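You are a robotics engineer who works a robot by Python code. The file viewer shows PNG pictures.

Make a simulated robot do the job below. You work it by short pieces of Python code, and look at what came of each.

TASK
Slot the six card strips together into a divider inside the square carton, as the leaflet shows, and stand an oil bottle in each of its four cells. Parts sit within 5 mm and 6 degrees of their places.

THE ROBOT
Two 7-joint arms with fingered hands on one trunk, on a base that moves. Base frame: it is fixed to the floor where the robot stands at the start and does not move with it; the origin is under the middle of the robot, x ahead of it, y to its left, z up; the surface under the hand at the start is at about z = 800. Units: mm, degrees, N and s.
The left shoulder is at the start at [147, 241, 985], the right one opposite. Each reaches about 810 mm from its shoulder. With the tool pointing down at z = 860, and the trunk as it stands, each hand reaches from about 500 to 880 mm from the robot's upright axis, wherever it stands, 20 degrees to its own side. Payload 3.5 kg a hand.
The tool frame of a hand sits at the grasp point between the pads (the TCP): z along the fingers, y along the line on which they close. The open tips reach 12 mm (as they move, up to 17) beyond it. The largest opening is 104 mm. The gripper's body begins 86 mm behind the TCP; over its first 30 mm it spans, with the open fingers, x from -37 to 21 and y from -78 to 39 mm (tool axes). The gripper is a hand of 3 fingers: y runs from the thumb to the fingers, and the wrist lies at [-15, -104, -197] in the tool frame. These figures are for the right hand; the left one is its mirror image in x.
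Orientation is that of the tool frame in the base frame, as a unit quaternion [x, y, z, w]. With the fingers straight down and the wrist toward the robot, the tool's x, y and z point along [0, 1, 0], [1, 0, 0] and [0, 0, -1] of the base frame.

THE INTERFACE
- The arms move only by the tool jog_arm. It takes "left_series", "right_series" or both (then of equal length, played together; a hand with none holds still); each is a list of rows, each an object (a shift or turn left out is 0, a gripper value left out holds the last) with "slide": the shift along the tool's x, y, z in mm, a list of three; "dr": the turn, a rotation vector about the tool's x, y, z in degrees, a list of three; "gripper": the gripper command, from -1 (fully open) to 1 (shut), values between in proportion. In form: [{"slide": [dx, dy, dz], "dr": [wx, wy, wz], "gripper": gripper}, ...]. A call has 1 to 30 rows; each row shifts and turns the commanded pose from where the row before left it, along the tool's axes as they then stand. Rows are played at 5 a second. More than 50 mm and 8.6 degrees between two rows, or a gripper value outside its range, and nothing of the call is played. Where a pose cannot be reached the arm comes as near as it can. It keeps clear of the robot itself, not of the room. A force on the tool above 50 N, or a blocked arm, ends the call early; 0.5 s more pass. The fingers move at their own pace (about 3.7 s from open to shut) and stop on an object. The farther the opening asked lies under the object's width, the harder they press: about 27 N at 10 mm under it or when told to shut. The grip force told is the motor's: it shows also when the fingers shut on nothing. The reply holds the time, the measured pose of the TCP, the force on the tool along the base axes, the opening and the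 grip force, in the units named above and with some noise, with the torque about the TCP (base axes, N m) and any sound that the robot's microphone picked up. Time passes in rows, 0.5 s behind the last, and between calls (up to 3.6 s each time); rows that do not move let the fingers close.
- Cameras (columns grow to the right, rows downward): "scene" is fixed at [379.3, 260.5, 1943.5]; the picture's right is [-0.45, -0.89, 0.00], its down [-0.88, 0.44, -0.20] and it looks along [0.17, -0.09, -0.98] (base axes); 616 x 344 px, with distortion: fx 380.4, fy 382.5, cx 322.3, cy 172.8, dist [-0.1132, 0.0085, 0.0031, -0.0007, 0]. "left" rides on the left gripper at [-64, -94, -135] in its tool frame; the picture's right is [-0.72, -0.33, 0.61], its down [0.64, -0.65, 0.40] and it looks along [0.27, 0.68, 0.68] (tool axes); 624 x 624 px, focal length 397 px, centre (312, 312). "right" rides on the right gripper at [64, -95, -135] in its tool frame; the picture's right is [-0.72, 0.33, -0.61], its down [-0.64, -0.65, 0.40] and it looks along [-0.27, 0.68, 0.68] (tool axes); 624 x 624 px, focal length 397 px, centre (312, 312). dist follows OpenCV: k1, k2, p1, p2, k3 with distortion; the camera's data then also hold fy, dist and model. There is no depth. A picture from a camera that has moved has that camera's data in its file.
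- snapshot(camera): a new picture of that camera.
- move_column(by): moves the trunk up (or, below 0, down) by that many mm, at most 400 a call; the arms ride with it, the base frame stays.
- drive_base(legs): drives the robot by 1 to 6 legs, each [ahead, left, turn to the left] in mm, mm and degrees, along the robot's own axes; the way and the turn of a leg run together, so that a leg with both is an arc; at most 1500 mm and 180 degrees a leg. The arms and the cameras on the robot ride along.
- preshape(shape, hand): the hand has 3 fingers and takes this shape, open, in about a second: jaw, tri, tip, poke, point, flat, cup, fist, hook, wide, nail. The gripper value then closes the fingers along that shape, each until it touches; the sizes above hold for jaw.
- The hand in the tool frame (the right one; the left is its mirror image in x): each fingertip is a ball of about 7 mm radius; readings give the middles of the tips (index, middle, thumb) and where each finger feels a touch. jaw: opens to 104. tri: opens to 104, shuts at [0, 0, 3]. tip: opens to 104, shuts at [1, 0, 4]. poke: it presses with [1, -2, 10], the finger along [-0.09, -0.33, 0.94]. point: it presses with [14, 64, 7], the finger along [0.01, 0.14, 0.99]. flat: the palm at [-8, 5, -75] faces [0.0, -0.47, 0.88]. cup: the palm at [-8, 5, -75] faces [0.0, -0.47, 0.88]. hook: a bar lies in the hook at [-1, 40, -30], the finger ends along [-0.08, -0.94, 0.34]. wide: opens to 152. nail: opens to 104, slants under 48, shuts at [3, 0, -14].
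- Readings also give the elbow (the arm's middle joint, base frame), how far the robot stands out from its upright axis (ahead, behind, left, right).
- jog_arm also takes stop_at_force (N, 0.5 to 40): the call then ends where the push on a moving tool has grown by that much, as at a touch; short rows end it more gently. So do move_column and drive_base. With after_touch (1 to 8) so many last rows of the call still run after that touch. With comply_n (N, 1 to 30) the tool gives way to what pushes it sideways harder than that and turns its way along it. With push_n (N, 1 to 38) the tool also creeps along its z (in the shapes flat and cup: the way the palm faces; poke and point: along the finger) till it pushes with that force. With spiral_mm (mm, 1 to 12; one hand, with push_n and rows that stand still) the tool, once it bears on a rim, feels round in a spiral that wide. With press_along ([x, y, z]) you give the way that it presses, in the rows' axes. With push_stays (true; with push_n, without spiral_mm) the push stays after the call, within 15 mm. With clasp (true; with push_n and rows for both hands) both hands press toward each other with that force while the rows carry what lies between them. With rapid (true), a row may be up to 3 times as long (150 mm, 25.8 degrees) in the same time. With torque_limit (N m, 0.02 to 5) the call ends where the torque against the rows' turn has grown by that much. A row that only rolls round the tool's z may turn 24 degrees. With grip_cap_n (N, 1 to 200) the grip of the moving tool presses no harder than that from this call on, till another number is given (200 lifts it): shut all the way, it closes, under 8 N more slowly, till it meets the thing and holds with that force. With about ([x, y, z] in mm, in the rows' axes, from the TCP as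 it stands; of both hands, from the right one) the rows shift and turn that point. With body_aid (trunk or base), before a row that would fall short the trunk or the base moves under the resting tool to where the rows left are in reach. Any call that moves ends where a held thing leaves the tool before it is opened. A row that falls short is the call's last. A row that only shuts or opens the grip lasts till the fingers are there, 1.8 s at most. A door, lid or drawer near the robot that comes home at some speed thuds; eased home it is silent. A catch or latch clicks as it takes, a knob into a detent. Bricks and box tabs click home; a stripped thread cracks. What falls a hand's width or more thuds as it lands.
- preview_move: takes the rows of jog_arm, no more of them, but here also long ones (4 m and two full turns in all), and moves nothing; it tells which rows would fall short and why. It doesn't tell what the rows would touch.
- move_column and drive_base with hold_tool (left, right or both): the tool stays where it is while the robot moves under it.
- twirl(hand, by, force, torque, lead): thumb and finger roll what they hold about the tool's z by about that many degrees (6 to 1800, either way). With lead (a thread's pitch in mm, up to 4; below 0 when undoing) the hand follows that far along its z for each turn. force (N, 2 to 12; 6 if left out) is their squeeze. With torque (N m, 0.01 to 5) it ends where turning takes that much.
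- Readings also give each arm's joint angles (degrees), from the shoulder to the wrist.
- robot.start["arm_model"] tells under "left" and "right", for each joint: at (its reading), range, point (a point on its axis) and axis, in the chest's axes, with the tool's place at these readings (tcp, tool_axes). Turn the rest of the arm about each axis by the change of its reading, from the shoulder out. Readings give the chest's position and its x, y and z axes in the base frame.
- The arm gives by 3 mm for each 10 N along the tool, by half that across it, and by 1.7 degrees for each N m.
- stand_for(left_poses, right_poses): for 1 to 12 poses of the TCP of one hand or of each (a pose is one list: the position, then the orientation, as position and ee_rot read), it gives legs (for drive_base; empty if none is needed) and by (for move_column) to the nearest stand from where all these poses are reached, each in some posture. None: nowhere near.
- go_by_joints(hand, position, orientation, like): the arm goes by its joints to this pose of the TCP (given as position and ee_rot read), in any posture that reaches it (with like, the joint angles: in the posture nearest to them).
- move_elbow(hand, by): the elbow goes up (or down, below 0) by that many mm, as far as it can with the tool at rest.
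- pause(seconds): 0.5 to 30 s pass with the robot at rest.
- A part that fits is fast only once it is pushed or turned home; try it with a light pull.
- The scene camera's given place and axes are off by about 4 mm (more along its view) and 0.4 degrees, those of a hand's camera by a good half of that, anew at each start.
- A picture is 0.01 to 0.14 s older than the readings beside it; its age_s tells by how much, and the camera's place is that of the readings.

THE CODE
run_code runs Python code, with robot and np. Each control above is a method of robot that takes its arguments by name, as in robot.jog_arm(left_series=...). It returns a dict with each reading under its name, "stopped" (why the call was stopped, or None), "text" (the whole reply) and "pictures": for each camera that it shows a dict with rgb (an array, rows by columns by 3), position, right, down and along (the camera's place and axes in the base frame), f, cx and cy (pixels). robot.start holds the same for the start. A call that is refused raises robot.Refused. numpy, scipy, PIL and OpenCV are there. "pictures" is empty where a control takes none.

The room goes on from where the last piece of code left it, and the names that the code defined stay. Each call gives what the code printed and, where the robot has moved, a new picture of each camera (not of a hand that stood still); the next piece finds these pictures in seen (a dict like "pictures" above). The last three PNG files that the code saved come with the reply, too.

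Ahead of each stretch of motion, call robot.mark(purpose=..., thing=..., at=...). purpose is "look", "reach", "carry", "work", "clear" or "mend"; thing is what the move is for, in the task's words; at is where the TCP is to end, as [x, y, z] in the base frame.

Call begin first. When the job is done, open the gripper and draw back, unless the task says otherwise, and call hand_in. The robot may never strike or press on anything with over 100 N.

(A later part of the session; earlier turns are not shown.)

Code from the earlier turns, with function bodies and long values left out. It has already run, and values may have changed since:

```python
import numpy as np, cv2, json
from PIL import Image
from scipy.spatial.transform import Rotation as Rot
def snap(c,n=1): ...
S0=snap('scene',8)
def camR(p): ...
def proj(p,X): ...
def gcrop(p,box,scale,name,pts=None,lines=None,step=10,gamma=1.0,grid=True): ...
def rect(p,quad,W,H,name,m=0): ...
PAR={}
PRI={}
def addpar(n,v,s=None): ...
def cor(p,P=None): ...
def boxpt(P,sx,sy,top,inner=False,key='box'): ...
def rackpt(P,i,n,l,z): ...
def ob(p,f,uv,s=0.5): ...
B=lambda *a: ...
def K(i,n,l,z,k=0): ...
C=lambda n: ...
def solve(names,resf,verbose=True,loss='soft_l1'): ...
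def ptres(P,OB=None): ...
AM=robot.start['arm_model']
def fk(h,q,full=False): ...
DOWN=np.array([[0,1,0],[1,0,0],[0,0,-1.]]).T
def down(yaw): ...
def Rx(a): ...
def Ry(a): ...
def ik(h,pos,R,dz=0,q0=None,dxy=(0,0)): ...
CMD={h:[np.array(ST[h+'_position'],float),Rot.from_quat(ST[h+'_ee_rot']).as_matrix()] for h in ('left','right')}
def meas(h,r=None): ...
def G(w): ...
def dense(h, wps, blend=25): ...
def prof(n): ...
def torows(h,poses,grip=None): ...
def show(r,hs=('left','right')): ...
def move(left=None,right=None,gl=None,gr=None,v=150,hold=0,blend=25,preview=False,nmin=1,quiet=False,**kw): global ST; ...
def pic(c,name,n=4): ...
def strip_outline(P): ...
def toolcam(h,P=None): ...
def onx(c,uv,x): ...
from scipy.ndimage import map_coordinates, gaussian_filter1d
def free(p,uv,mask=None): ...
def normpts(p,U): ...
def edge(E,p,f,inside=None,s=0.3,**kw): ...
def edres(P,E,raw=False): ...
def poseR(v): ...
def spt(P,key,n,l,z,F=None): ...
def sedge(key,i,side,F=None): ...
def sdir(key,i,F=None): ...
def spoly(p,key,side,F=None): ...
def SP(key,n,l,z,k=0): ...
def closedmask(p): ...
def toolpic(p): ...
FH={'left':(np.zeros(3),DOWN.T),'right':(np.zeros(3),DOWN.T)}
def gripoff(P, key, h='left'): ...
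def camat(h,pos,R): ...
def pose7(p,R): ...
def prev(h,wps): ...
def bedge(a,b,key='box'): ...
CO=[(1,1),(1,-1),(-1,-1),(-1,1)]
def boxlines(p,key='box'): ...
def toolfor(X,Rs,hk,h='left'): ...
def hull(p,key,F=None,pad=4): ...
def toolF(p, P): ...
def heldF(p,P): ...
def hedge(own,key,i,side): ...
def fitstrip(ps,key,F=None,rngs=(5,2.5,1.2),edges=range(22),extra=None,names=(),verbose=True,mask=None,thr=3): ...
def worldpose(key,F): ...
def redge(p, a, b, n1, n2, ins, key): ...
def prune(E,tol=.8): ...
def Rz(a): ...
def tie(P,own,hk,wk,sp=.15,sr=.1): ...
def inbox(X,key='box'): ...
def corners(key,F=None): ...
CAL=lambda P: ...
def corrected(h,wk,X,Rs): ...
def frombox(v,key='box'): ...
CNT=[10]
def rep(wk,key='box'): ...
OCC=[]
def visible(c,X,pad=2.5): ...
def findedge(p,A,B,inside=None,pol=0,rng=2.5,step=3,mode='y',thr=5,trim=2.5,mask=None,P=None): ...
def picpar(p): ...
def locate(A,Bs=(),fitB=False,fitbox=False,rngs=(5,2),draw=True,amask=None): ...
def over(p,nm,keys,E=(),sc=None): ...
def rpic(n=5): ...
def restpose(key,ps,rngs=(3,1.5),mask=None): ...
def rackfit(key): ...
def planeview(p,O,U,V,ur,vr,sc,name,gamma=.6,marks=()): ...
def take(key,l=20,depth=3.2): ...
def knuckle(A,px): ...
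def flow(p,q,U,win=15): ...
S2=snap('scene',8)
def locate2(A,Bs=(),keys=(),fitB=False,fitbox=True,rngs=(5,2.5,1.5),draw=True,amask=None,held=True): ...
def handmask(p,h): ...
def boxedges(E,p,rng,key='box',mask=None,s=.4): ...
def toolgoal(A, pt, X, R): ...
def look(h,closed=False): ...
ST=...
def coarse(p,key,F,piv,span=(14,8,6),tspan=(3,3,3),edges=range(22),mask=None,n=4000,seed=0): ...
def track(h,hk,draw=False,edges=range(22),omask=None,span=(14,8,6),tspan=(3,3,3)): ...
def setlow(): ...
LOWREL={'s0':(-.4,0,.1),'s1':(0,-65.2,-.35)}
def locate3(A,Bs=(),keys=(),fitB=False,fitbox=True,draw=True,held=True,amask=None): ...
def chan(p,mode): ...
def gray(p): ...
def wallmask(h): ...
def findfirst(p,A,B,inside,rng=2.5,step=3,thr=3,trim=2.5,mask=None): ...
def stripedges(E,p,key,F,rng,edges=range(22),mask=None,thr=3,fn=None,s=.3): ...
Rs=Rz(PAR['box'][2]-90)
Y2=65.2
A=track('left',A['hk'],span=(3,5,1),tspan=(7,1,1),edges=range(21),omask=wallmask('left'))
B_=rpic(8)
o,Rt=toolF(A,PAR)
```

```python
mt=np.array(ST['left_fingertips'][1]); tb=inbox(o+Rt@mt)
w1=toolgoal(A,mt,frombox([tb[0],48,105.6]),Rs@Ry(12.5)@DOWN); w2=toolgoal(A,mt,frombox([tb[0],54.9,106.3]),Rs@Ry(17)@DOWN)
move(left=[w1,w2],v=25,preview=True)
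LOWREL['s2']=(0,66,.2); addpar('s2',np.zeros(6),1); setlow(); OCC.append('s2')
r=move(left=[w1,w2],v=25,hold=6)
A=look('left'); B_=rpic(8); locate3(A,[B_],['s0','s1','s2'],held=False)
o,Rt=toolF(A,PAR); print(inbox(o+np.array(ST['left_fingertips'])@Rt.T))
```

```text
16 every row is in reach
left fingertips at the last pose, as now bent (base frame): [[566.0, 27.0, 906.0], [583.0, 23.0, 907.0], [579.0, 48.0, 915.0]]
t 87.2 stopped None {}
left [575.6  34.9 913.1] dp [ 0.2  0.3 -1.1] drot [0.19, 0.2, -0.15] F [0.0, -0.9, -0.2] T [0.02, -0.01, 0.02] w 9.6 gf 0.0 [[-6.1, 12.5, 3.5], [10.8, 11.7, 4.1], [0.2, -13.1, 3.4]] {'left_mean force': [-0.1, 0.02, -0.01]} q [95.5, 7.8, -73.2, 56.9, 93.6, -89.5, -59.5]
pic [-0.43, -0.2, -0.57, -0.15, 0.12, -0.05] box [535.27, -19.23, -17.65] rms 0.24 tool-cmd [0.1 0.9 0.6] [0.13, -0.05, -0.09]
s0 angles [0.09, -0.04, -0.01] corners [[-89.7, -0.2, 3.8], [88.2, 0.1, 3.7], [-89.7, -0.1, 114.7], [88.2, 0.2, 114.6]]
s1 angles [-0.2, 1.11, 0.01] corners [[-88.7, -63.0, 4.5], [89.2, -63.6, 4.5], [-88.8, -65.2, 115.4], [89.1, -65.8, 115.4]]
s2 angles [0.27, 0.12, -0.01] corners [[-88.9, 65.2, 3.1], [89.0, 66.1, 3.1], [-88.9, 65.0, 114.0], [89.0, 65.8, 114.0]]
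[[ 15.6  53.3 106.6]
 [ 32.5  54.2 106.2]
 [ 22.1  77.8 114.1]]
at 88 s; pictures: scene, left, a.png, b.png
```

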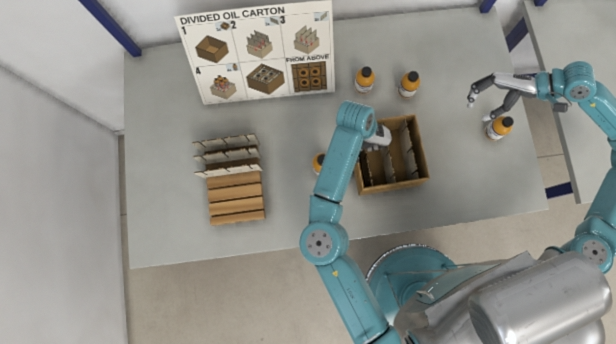

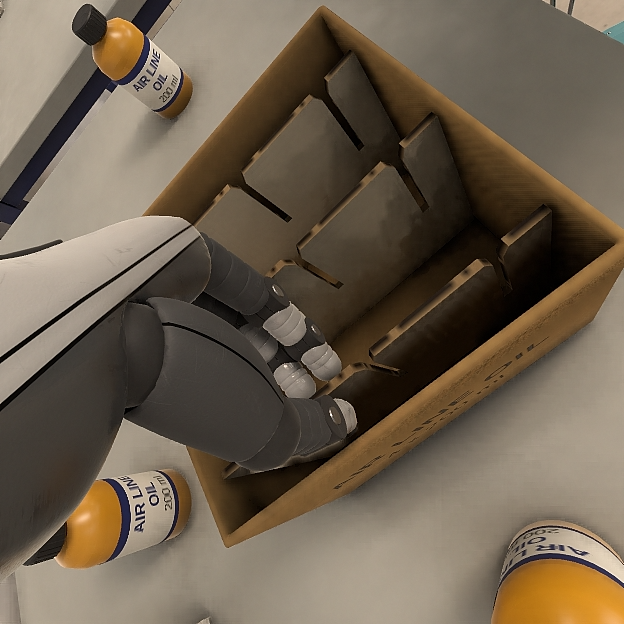

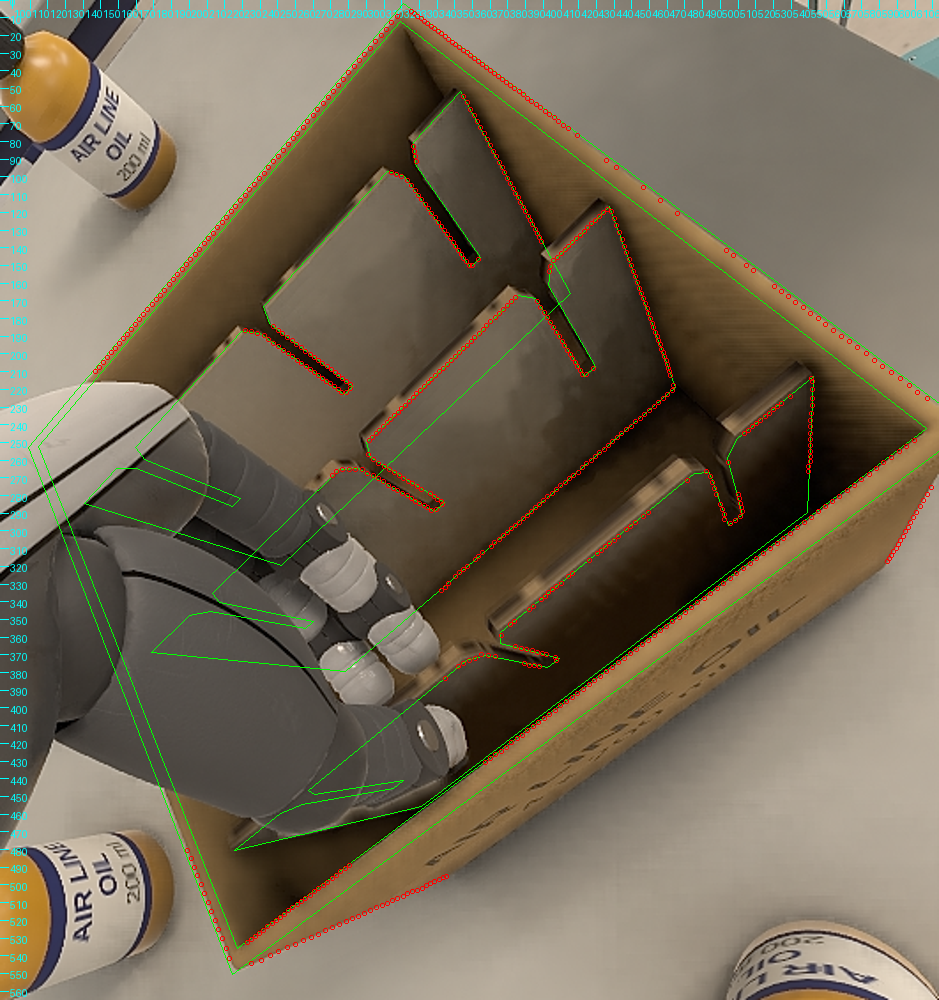

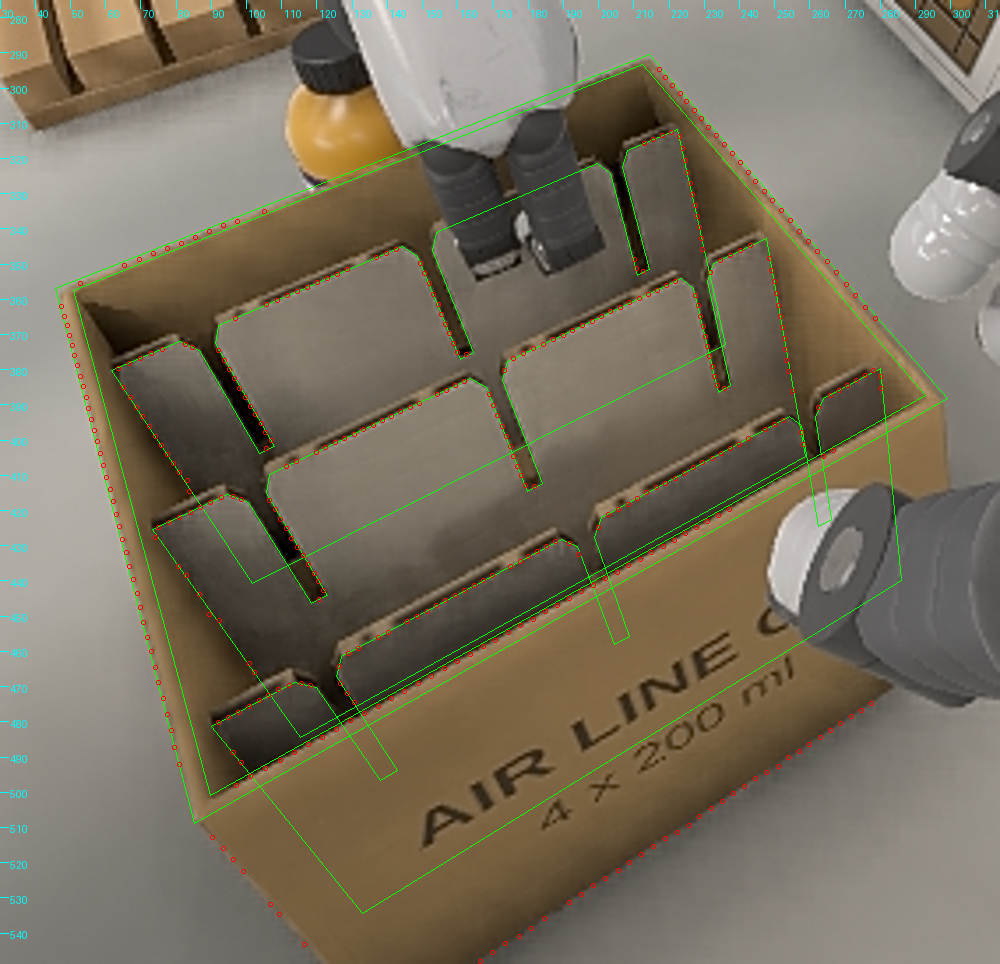

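```python
Alow=A; LOWREL={'s0':(-.6,0,.1),'s1':(.2,-64.5,-.25),'s2':(0,65.5,.25)}
p0=CMD['left'][0]
robot.mark(purpose='clear',thing='third card strip',at=(p0+[0,0,26]).tolist())
r=move(left=[(p0+[0,0,26],None)],v=35)
B_=rpic(); E=restpose('s2',[B_],mask=handmask(B_,'left')); setlow()
for i in range(3,6): addpar('r%d'%i,np.r_[(PAR['r1'][:3]+PAR['r2'][:3])/2+Rz(-19.15)@[40.0*(i-1.5),0,0],-19.15,0,0],[20,20,20,3,1.0,.1])
for i in (3,4,5):
    g=spt(PAR,'r%d'%i,1,20,107); print(g,ik('left',g,down(-19))[:3],ik('left',g+[0,0,35],down(-19))[1:3])
    prev('left',[(g+[0,0,70],down(-19)),(g+[0,0,35],down(-19)),(g,down(-19))])
for C_,yaw in [((560,200,1080),0),((520,170,1090),0),((540,170,1090),10),((560,150,1090),-10)]:
    C_=np.array(C_,float); RL=Rz(yaw)@Rx(-90)@DOWN; RR=Rz(yaw)@Rx(90)@DOWN
    print(C_,yaw,ik('left',C_-50*RL[:,2],RL),ik('right',C_-45*RR[:,2],RR))
for x in (-65,0,65):
    for z in (240,112): print(x,z,ik('right',frombox([x,-32,z]),down(-17.6)))
```

```text
t 89.0 stopped None {}
left [575.   35.4 940. ] dp [-0.4  0.8 -0.2] drot [0.19, 0.2, -0.15] F [0.3, -1.2, -0.3] T [0.02, 0.0, -0.03] w 9.6 gf 0.0 [[-6.1, 12.5, 3.5], [10.8, 11.7, 4.1], [0.2, -13.1, 3.4]] {} q [97.9, 7.4, -71.8, 56.3, 94.4, -92.1, -58.9]
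s2 angles [0.15, 0.63, -0.01] corners [[-88.9, 66.6, 3.7], [89.0, 67.1, 3.7], [-88.9, 65.4, 114.6], [89.0, 65.9, 114.6]]
[710.5 424.8 919.6] (array([ 90.7,  37.2, -51.5,  33.8,  76.4, -66.7, -30.4]), np.float64(0.0009908024131422587), np.float64(31.827648448763426)) (np.float64(0.0011950446737466242), np.float64(30.810489506887826))
every row is in reach
left fingertips at the last pose, as now bent (base frame): [[720.0, 415.0, 916.0], [726.0, 432.0, 916.0], [699.0, 429.0, 917.0]]
[748.2 411.7 919.6] (array([ 97.8,  25.7, -53.5,  11.3,  77.8, -60.3, -40.4]), np.float64(11.791064975406995), np.float64(9.338567725497342)) (np.float64(12.252145349739656), np.float64(9.34052507606637))
left hand would fall short: row 1, 2, 3 (row 1: the arm is stretched; short by 62.0 mm and 13.0 degrees; the last pose is in reach with the trunk moved by -100.0 mm; with body_aid the robot looks for a place from which the rows are in reach)
left fingertips at the last pose, as now bent (base frame): [[758.0, 402.0, 916.0], [764.0, 418.0, 916.0], [737.0, 416.0, 917.0]]
[786.  398.6 919.6] (array([ 97.1,  23. , -53. ,  11.3,  75.7, -53.7, -38. ]), np.float64(31.885143164305084), np.float64(9.328636343241072)) (np.float64(32.05498358662415), np.float64(9.330877074438476))
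left hand would fall short: row 1, 2, 3 (row 1: the arm is stretched; short by 136.0 mm and 29.0 degrees; no clear posture reaches the last pose from here; it does with the base 100.0 mm ahead and 0.0 to the left; with body_aid the robot looks for a place from which the rows are in reach)
left fingertips at the last pose, as now bent (base frame): [[796.0, 389.0, 916.0], [802.0, 405.0, 916.0], [774.0, 403.0, 917.0]]
[ 560.  200. 1080.] 0 (array([ 36. ,  49.5,  -2.8,  99.4, 117. , -49.6,  37.8]), np.float64(0.01166086972731702), np.float64(44.64286358613869), array([201.2, 469. , 950.1])) (array([ 114.8,   14.6, -115.7,  100.5,  -27.9,  -36.2, -136.8]), np.float64(0.0010595128392348243), np.float64(31.31949707939819), array([ 387.8, -291.2, 1173.3]))
[ 520.  170. 1090.] 0 (array([ 28.2,  48.8,   3.2, 112.9, 109.4, -46.6,  48.3]), np.float64(0.002450281976872616), np.float64(31.136404434794585), array([177.5, 468.8, 937. ])) (array([ 118.3,   21.1, -116.8,  113.8,  -24.6,  -41.7, -140.9]), np.float64(0.004824506717516298), np.float64(30.16368024914169), array([ 376.6, -325. , 1188.4]))
[ 540.  170. 1090.] 10 (array([ 23.9,  54.6,   0.7, 120. ,  95.4, -32.1,  63.1]), np.float64(0.0012223886637707003), np.float64(23.958719457224703), array([159. , 486.9, 953.9])) (array([ 110.1,   23.8, -108.7,  100.1,  -49.3,  -19.8, -124. ]), np.float64(0.001365132220401258), np.float64(38.30792365378056), array([ 379.6, -336.9, 1150.7]))
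[ 560.  150. 1090.] -10 (array([ 48. ,  42.8, -11.4,  92.7, 117.2, -57.1,  36.3]), np.float64(0.010018720405616834), np.float64(46.7653559558146), array([249.8, 441.5, 953. ])) (array([ 120.2,   19.8, -118.9,  113.7,  -16.6,  -50.6, -144.1]), np.float64(0.0010030850219611444), np.float64(27.941852996098277), array([ 375.9, -318.9, 1197.4]))
-65 240 (array([ 137.8,   14.3, -101.4,  112.7,  -92.5,   89.8,  -67.1]), np.float64(0.0007025784675805617), np.float64(25.207048270276744), array([ 339.7, -287.3, 1289.5]))
-65 112 (array([ 122.6,   11. , -110.6,  117.7, -110.4,   86.7,  -54.1]), np.float64(0.002083613473637027), np.float64(26.25041765372619), array([ 379.4, -271.3, 1215.9]))
0 240 (array([ 133.2,   17. , -102.8,  103.2,  -97.8,   87.8,  -78.3]), np.float64(0.0006314542269824047), np.float64(27.217361821266095), array([ 350.8, -301.8, 1267.3]))
0 112 (array([ 118.9,   15.7, -110. ,  108. , -114.2,   83.4,  -66.7]), np.float64(0.000700589785702512), np.float64(31.564126832849155), array([ 381.7, -296. , 1196.3]))
65 240 (array([ 128.4,   17.5, -102.6,   90.8, -101.8,   85.1,  -89.9]), np.float64(0.0005715530637829602), np.float64(29.861649460125278), array([ 361.8, -304.2, 1245.3]))
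65 112 (array([ 114.4,   17.7, -107.5,   95.7, -116.7,   79.9,  -79.4]), np.float64(0.000588971711940822), np.float64(35.10812984650032), array([ 384.6, -306.2, 1174.4]))
at 89 s; pictures: scene, left
```

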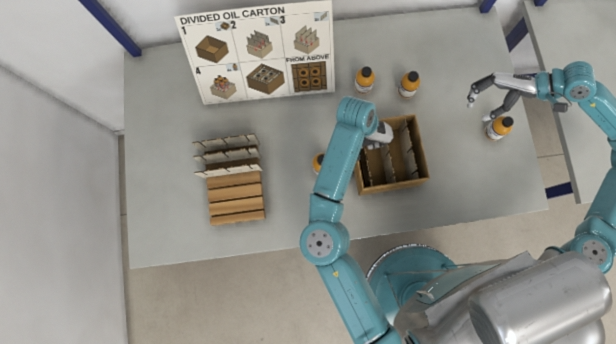

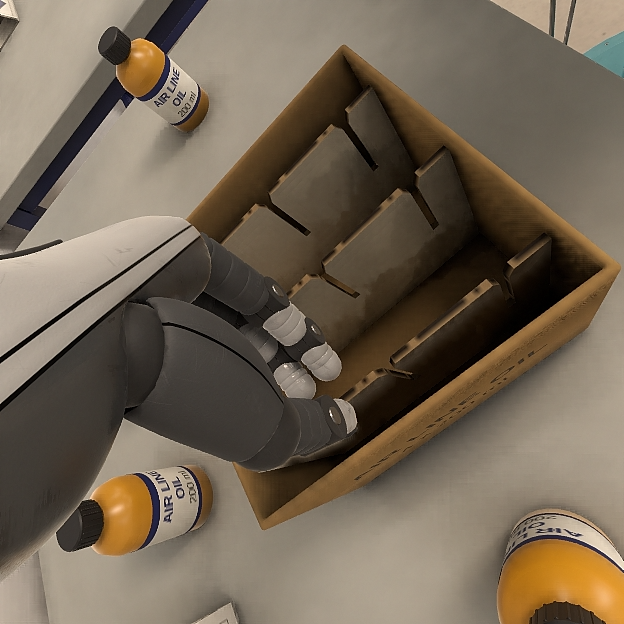

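```python
def simpath(h,wps,q=None,start=None,n=40):
    sv=list(CMD[h])
    if start is not None: CMD[h]=[np.array(start[0],float),start[1]]
    at,L=dense(h,wps); CMD[h]=sv
    q=np.array(ST[h+'_joint angles'],float) if q is None else q.copy(); cp=np.array(ST['chest position']); cR=np.array(ST['chest axes']).T; rg=np.array(AM[h]['range']); mid=rg.mean(1); hw=(rg[:,1]-rg[:,0])/2; mm=99
    for k in range(1,n+1):
        p,R=at(L*k/n); pt=cR.T@(p-cp); Rt=cR.T@R
        def e(q): a,b=fk(h,q); return np.r_[a-pt,np.degrees(Rot.from_matrix(b@Rt.T).as_rotvec())*4]
        for it in range(2):
            e0=e(q); J=np.array([(e(q+np.eye(7)[i]*.1)-e0)/.1 for i in range(7)]).T; Jp=J.T@np.linalg.inv(J@J.T+.01*np.eye(6))
            q=q-Jp@e0-(np.eye(7)-Jp@J)@(((q-mid)/hw)**5)*.7
        mm=min(mm,np.min(hw-abs(q-mid)))
    print(h,'end',q,'min margin %.0f'%mm); return q
g=spt(PAR,'r3',1,20,PAR['sd'][1]-4.5); Rg=down(PAR['r3'][3])
robot.mark(purpose='reach',thing='fourth card strip',at=g.tolist())
r=move(left=[(CMD['left'][0]+[3,15,45],None),(g+[-10,-25,60],Rg),(g+[0,0,22],Rg)],gl=20,v=220,blend=40)
Kp=rackfit('r3')
for C_,yaw,roll in [((540,180,1090),0,90),((540,180,1090),10,90),((540,180,1090),5,75),((560,190,1085),15,80)]:
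    C_=np.array(C_,float); RL=Rz(yaw)@Rx(roll-180)@DOWN; RR=Rz(yaw)@Rx(roll)@DOWN; print(C_,yaw,roll)
    pl=C_-51*RL[:,2]+20*RL[:,0]; pr=C_-50*RR[:,2]-26*RR[:,0]
    simpath('left',[(g+[-20,5,150],Rg),(pl,RL)]); q=simpath('right',[(pr,RR)]); simpath('right',[(frombox([0,-26,245]),down(-17.6))],q,(pr,RR))
for pos,R in [((590,260,1060),Rz(-25)@Rx(-55)@DOWN),((600,240,1050),Rz(-35)@Rx(-45)@DOWN),((620,230,1040),Rz(-45)@Rx(-40)@DOWN)]:
    c=camat('left',pos,R); print(inbox(c['position']),proj(c,[boxpt(PAR,a,b,1) for a,b in CO]+[frombox([0,0,240])]).round().tolist())
```

```text
t 93.0 stopped None {}
left [710.8 425.6 940.1] dp [ 0.3  0.8 -0.9] drot [0.03, 0.16, -0.39] F [0.1, -1.0, 0.0] T [0.02, 0.03, 0.02] w 19.2 gf 0.0 [[-6.2, 16.6, 4.3], [11.1, 16.9, 4.0], [0.5, -17.4, 3.0]] {} q [96.6, 36.8, -61.5, 29.8, 84.5, -66.6, -32.1]
r3 [700.22, 403.55, 813.6, -18.29, -1.37, -0.83] +- [0.16, 0.15, 0.23, 0.05, 0.14, 0.09]
rms 1.0759273825148867 96
reported cam - commanded [1.3 0.6 0.4]
[ 540.  180. 1090.] 0 90
left end [ 39.4  69.2 -26.  106.2 148.7 -29.5  16.4] min margin 15
right end [  57.    13.1  -50.7  107.7 -156.3   34.   -68.2] min margin 8
right end [ 109.5   15.4  -74.9  101.5 -117.4  111.7  -86.4] min margin 3
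[ 540.  180. 1090.] 10 90
left end [ 29.6  76.7 -22.4 118.1 154.7 -10.8  12.4] min margin 9
right end [  67.2   18.2  -58.2   98.4 -126.7   21.1  -85.5] min margin 24
right end [ 114.1   16.3  -80.2  101.5 -113.1  107.3  -84.2] min margin 8
[ 540.  180. 1090.] 5 75
left end [ 22.3  56.7 -12.6 109.9 154.7 -22.8   8. ] min margin 9
right end [  77.3   20.1  -61.1  105.2 -137.    40.   -72.9] min margin 24
right end [ 116.8   16.7  -83.3  101.5 -110.6  104.7  -83.1] min margin 10
[ 560.  190. 1085.] 15 80
left end [ 20.   62.5 -12.9 115.9 150.4  -8.4  10.6] min margin 14
right end [  80.6   17.5  -65.4   87.1  -98.8   24.3 -108.8] min margin 24
right end [ 120.9   17.   -88.   101.5 -107.2  100.7  -81.7] min margin 14
[-116.5  368.4  388.9] [[388.0, 341.0], [500.0, 319.0], [638.0, 442.0], [524.0, 509.0], [581.0, 305.0]]
[-91.8 343.  389.9] [[380.0, 313.0], [490.0, 259.0], [654.0, 356.0], [555.0, 459.0], [574.0, 233.0]]
[-61.1 340.3 383.7] [[373.0, 300.0], [468.0, 224.0], [646.0, 295.0], [580.0, 419.0], [560.0, 186.0]]
at 93 s; pictures: scene, left, b.png
```

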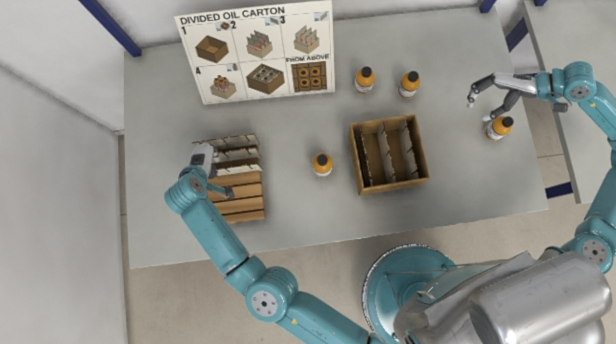

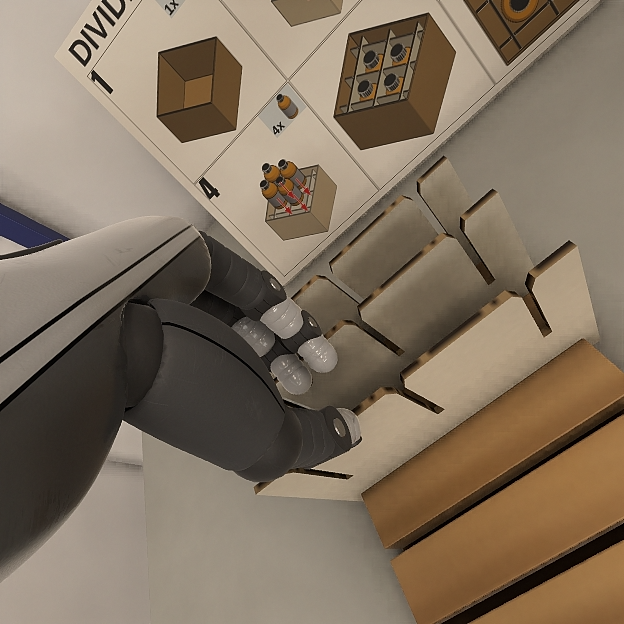

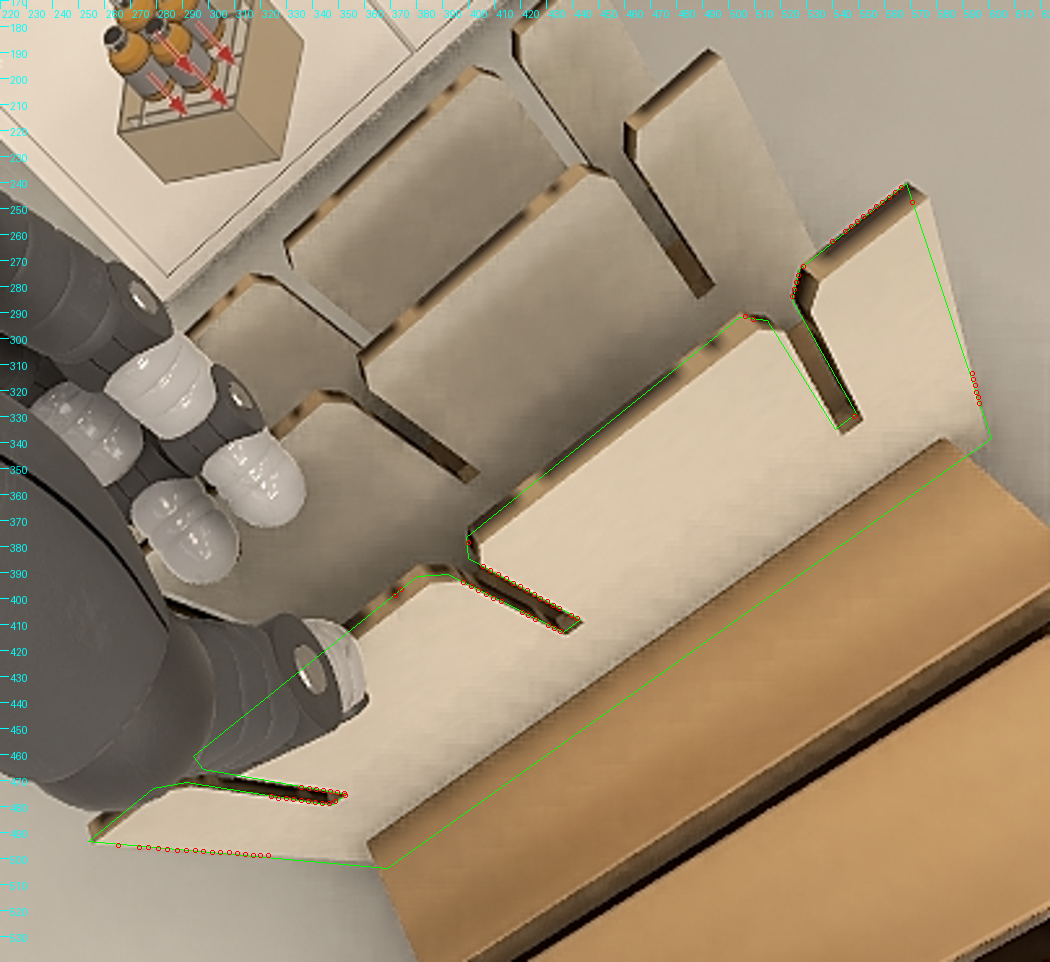

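```python
def rackfit(key,p=None):
    if p is None:
        CNT[0]+=1; p=pic('left','K%d'%CNT[0]); picpar(p)
        for k,v in camat('left',*CMD['left']).items():
            if k in('position','right','down','along'): p['rep_'+k]=p[k]; p[k]=v
    PAR[key][3:]=[-19.15,0,0]
    coarse(p,key,None,np.array([0,0,60.]),(2,1,.3),(9,5,4),edges=range(21)); PRI[key]=(np.r_[PAR[key][:4],0,0],np.array([20,20,20,3,1,.3]))
    E=fitstrip([p],key,rngs=(7,5,3,2),edges=range(21),verbose=False); E=prune(E,.6); solve([key],lambda P:edres(P,E))
    print('reported cam - commanded',p['rep_position']-p['position'])
    gcrop(p,(200,170,624,560),2.4,'b.png',lines=[spoly(p,key,-1)],pts=np.vstack([e[2] for e in E]),gamma=.8); return p
print(PRI['r3'][0]); PAR['r3']=PRI['r3'][0].copy(); Kp=rackfit('r3',Kp)
S3=snap('scene',8);S3['cam']='scene'; U_=np.array([(211,224),(264,218),(235,222)]); print(np.round(flow(S0,S3,U_,9)[0]-U_,2).tolist(),np.round(flow(S0,S2,U_,9)[0]-U_,2).tolist())
a=gcrop(S0,(190,190,280,235),10,'_t.jpg'); b=gcrop(S3,(190,190,280,235),10,'_t.jpg'); Image.fromarray(np.vstack([a,b])).save('a.png')
```

```text
[703.  406.3 812.6 -19.1   0.    0. ]
r3 [701.45, 403.8, 812.6, -18.8, -2.91, -0.02] +- [0.08, 0.08, 0.14, 0.03, 0.07, 0.05]
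rms 0.262875737119567 240
reported cam - commanded [1.3 0.6 0.4]
[[11.91, -5.97], [-20.33, -0.86], [68.57, -58.9]] [[0.81, -3.16], [-21.4, -0.75], [70.45, -46.05]]
at 93 s; pictures: b.png, a.png
```

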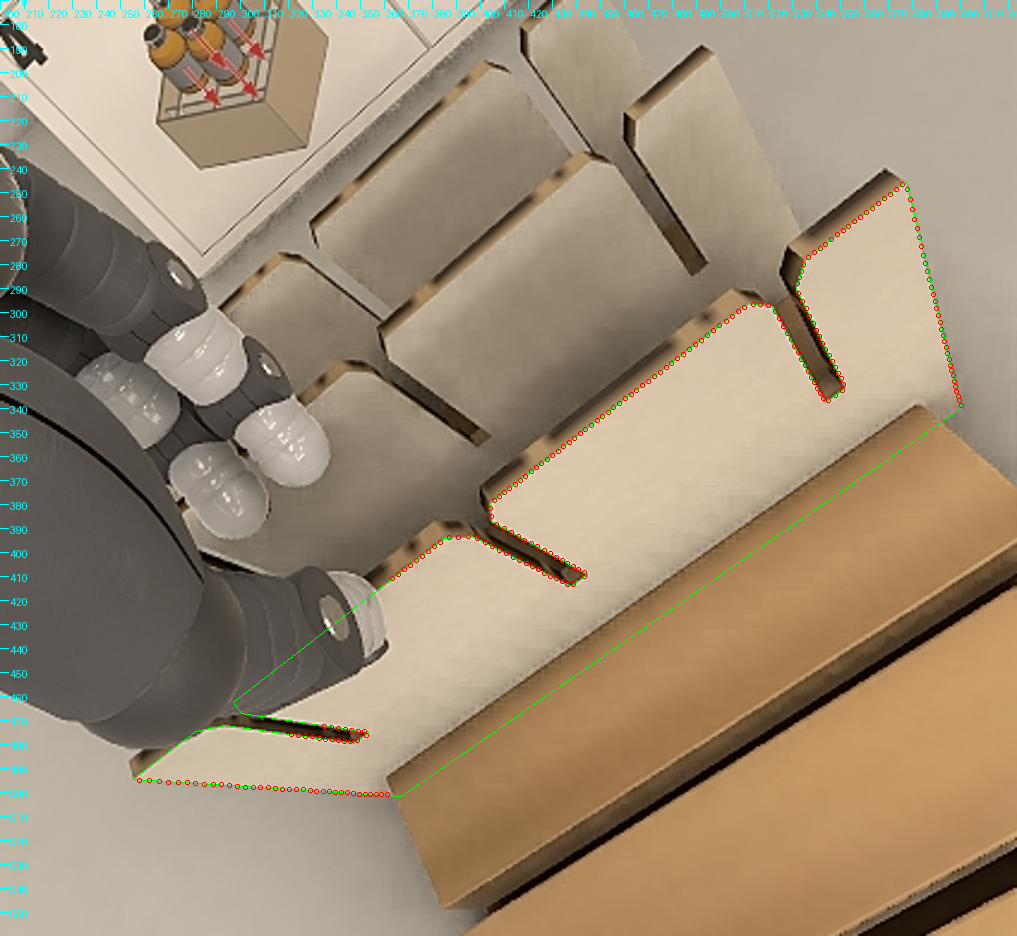

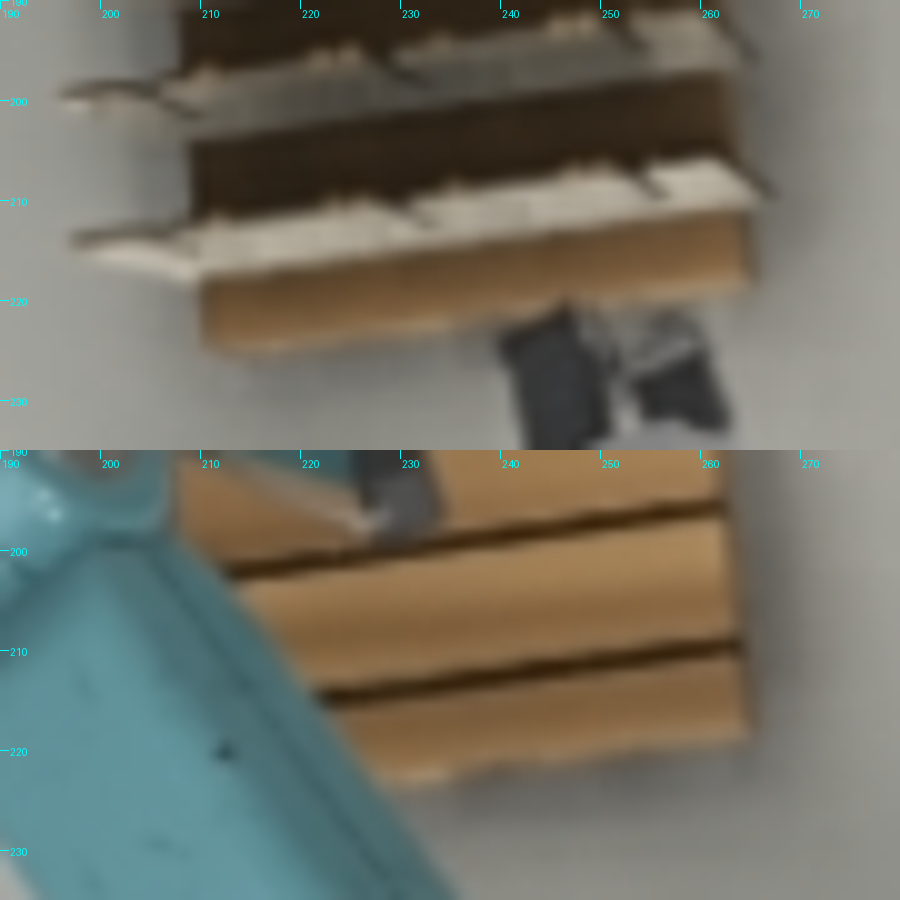

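```python
take('r3',depth=4.5)
HC=np.array([555,190,1090.]); RL=Rz(8)@Rx(-100)@DOWN; RR=Rz(8)@Rx(80)@DOWN
RLh=RL@Rot.from_rotvec(np.radians([-3.5,0,0])).as_matrix()
pl=HC-51*RL[:,2]+20*RL[:,0]; pr=HC-50*RR[:,2]-26*RR[:,0]
print((RLh@FH['left'][1]@poseR(PAR['h6']))[:,2]*100,RL[:,2]*100)
p0=CMD['left'][0]; wl=[(p0+[0,0,42],None),(p0+[-45,10,125],None),(pl,RLh)]; wr=[(pr-45*RR[:,2],RR)]
move(left=wl,right=wr,v=180,preview=True)
```

```text
t 95.4 stopped None {}
left [705.2 425.4 918.1] dp [ 1.3  1.3 -0.8] drot [0.03, 0.16, -0.33] F [0.4, -0.4, -0.3] T [0.01, 0.0, -0.01] w 0.0 gf 11.9 [[-6.4, 7.0, 3.6], [10.6, 8.2, 4.0], [0.2, -6.4, 2.5]] {'left_mean force': [0.11, -0.14, 0.02], 'left_touch': [[-5.6, 3.4, 4.5], [10.6, 3.8, 3.6], [0.7, -0.7, 3.5]]} q [92.3, 40.3, -61.2, 37.3, 84.1, -64.3, -28.2]
[-13.3  97.7 -16.6] [ 13.7 -97.5  17.4]
22 every row is in reach
left fingertips at the last pose, as now bent (base frame): [[557.0, 235.0, 1068.0], [558.0, 232.0, 1051.0], [543.0, 232.0, 1062.0]]
right fingertips at the last pose, as now bent (base frame): [[590.0, 102.0, 1086.0], [591.0, 98.0, 1070.0], [546.0, 93.0, 1080.0]]
at 95 s; pictures: scene, left
```

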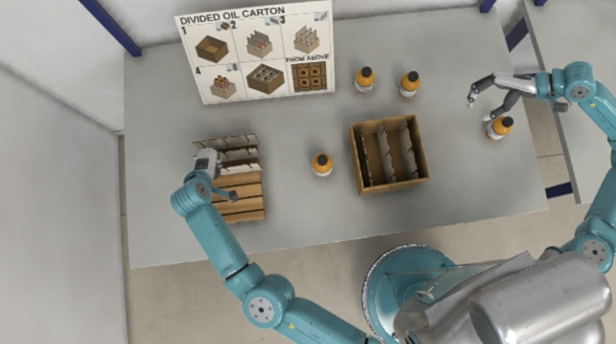

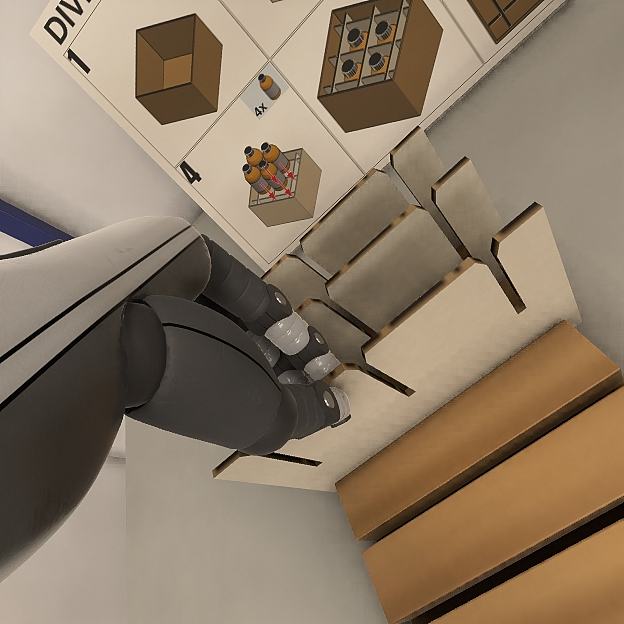

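```python
robot.mark(purpose='carry',thing='fourth card strip',at=pl.tolist())
r=move(left=wl,right=wr,v=180,gr=22)
A=track('left','h6',draw='a.png')
def rightlook(A):
    # the strip held by the left hand, as the right camera sees it from its commanded pose
    CNT[0]+=1; p=pic('right','H%d'%CNT[0]); picpar(p)
    for k,v in camat('right',*CMD['right']).items():
        if k in('position','right','down','along'): p['rep_'+k]=p[k]; p[k]=v
    addpar('wr',PAR[A['wk']],[20,20,20,5,5,5]); m=handmask(p,'left')[:1]
    coarse(p,'wr',None,np.array([0,0,50.]),(1,1,1),(5,5,5),mask=m,n=2000)
    E=fitstrip([p],'wr',rngs=(5,3,2),verbose=False,mask=m); E=prune(E,.6); solve(['wr'],lambda P:edres(P,E),verbose=False)
    print('n',sum(len(e[2]) for e in E),'right-left',PAR['wr'][:3]-PAR[A['wk']][:3],np.degrees(Rot.from_matrix(poseR(PAR['wr'])@poseR(PAR[A['wk']]).T).as_rotvec()))
    gcrop(p,(0,130,434,624),2.2,'b.png',lines=[spoly(p,'wr',-1)],pts=np.vstack([e[2] for e in E]),gamma=.8); return p
Hp=rightlook(A)
print('strip axes in right tool',np.round(CMD['right'][1].T@poseR(PAR['wr']),3).tolist(),CMD['right'][1].T@(PAR['wr'][:3]-CMD['right'][0]))
```

```text
t 100.3 stopped None {}
left [ 549.5  235.5 1061.6] dp [ 1.  -0.8  0.2] drot [-0.24, 0.14, 0.01] F [0.1, 1.1, -0.3] T [0.01, -0.01, 0.0] w 0.0 gf 11.9 [[-6.4, 7.0, 3.6], [10.6, 8.2, 4.0], [-0.7, -7.0, 2.8]] {'left_touch': [[-6.9, 3.1, 3.7], [11.3, 2.1, 3.2], [-1.4, -1.1, 2.9]]} q [23.8, 63.0, -14.6, 112.5, 151.1, -14.1, 12.6]
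right [ 569.4   94.  1080.5] dp [ 0.8  1.1 -0.4] drot [-0.3, 0.03, -0.23] F [0.0, 0.0, 0.4] T [0.0, 0.0, 0.0] w 23.0 gf 0.1 [[7.3, 18.7, 4.0], [-10.9, 18.7, 3.7], [-0.2, -18.9, 3.1]] {} q [77.6, 25.1, -61.3, 99.5, -120.0, 28.7, -86.5]
in hand [-0.97, -20.56, -105.96, 0.44, 0.75, -0.04] n 373 rms 0.14
n 228 right-left [0.2 0.3 2. ] [0.3 0.1 0.1]
strip axes in right tool [[-0.01, -1.0, 0.003], [0.999, -0.01, -0.048], [0.048, 0.002, 0.999]] [29.3  7.2 38.8]
at 100 s; pictures: scene, right, left, a.png, b.png
```

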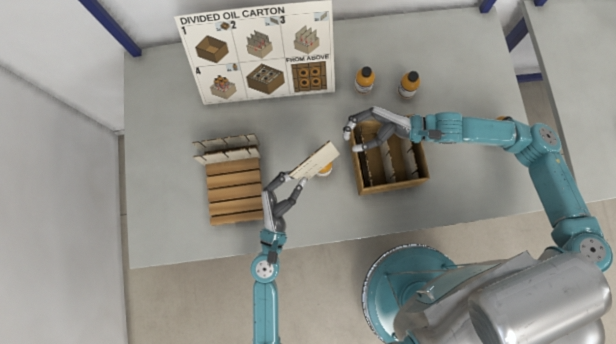

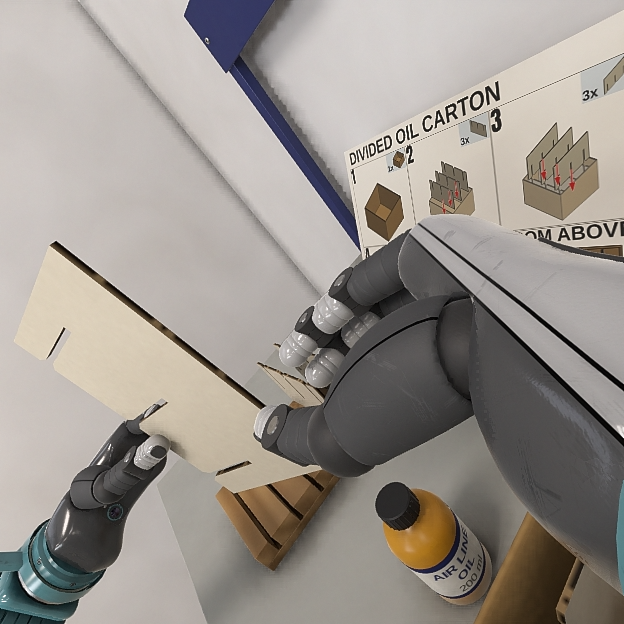

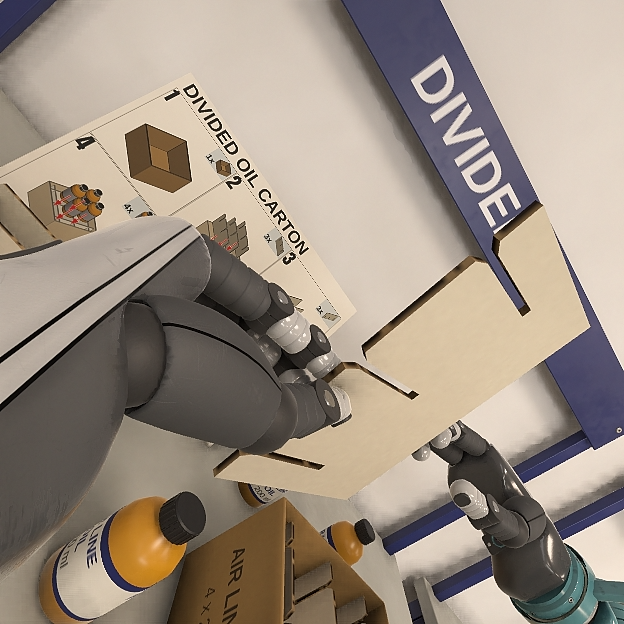

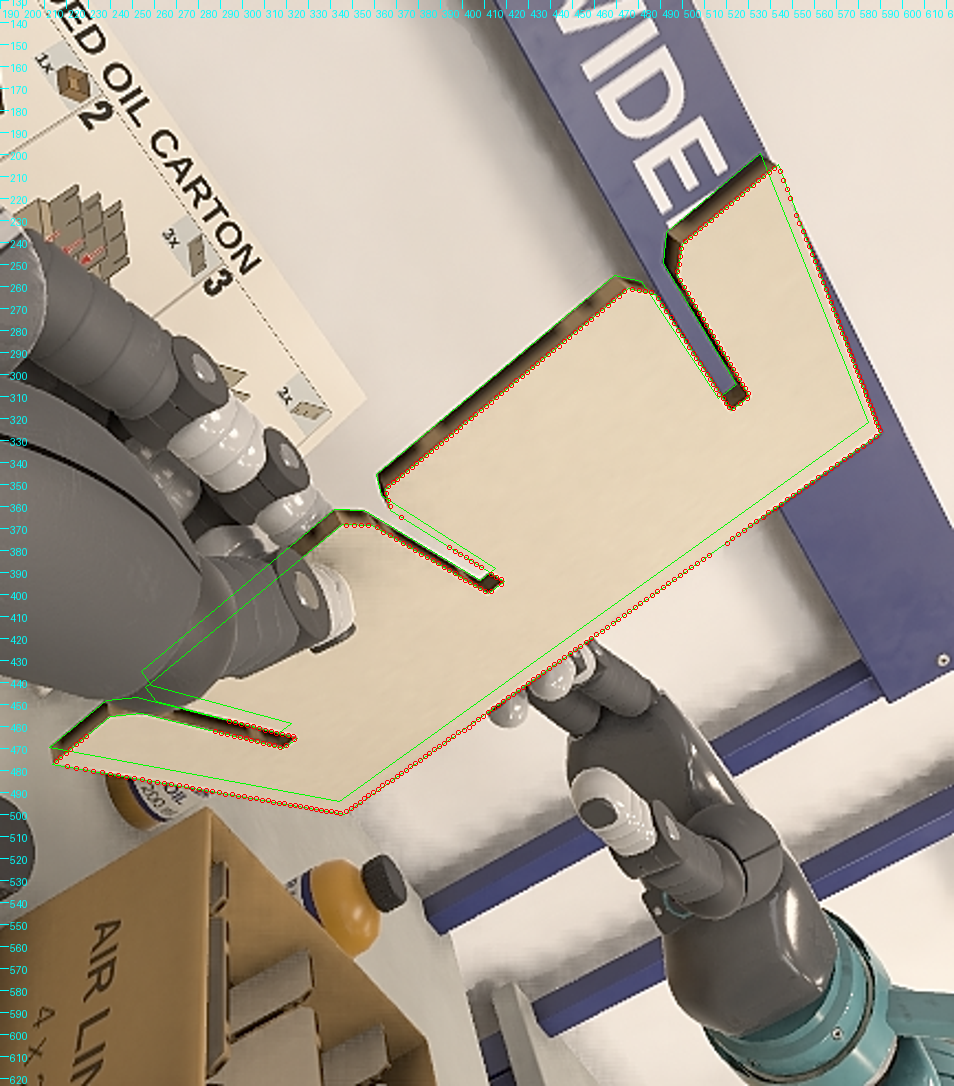

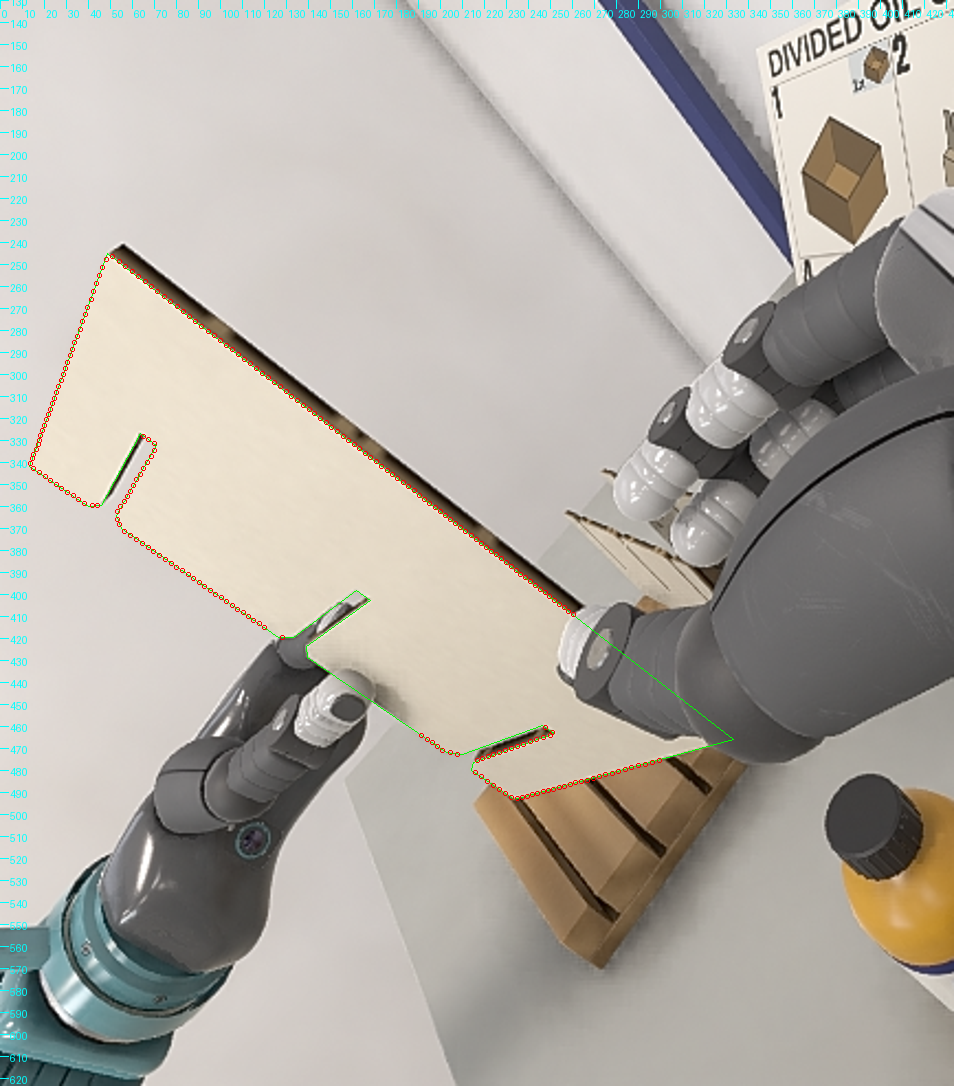

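```python
S2T=np.array([[0,-1,0],[1,0,0],[0,0,1.]])
def handover(name):
    Rg=poseR(PAR['wr'])@S2T.T@Rot.from_rotvec(np.radians([-2.5,0,0])).as_matrix(); g=spt(PAR,'wr',.3,26,5)
    print('turn',np.degrees(Rot.from_matrix(Rg@CMD['right'][1].T).magnitude()))
    robot.mark(purpose='reach',thing=name,at=g.tolist())
    r=move(right=[(g-20*Rg[:,2],Rg),(g,Rg)],v=70,blend=8,quiet=True)
    r=move(right=[(g,None)],gr=0,hold=1,grip_cap_n=12); show(r,['left'])
    assert r['stopped'] is None and r['right_grasp_force']>6
handover('fourth card strip')
addpar('hR',np.r_[DOWN@(CMD['right'][1].T@(PAR['wr'][:3]-CMD['right'][0])),0,2.5,180],[20,20,20,5,5,5]); print(PAR['hR'])
A=track('right','hR',draw='a.png',span=(4,3,2))
print(gripoff(PAR,A['hk'],'right'))
```

```text
turn 0.6345689011579981
t 103.3 stopped None {}
right [ 570.2  138.1 1076.2] dp [ 0.7  0.8 -0.3] drot [-0.04, -0.07, -0.1] F [-0.3, 1.2, 0.1] T [0.0, 0.02, -0.01] w 2.5 gf 12.5 [[6.1, 4.5, 3.9], [-10.7, 5.3, 3.5], [0.3, -10.8, 1.8]] {'right_mean force': [-0.02, 0.31, 0.0], 'right_touch': [[6.0, -0.5, 4.0], [-11.1, -0.1, 1.6], [-0.1, -3.6, 2.4]]} q [77.1, 16.9, -61.4, 94.6, -126.7, 30.0, -83.2]
t 103.3 stopped None {}
left [ 549.7  236.9 1060.2] dp [ 1.2  0.6 -1.2] drot [-0.08, 0.2, -0.16] F [-0.6, -0.6, 0.2] T [0.0, -0.01, -0.04] w 0.0 gf 11.9 [[-7.7, 6.6, 4.0], [11.1, 6.8, 4.1], [-0.7, -7.0, 2.8]] {'left_mean force': [-0.01, -0.12, 0.0], 'left_touch': [[-7.8, 1.8, 3.8], [10.5, 2.4, 3.7], [-1.2, -2.2, 2.7]]} q [23.8, 62.9, -14.7, 112.5, 151.1, -14.2, 12.5]
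[ -0.1  26.    5.    0.    2.5 180. ]
in hand [-0.64, 24.73, 6.74, -0.55, 1.86, 180.02] n 335 rms 0.15
-1.2005352254423989
at 103 s; pictures: scene, right, a.png
```

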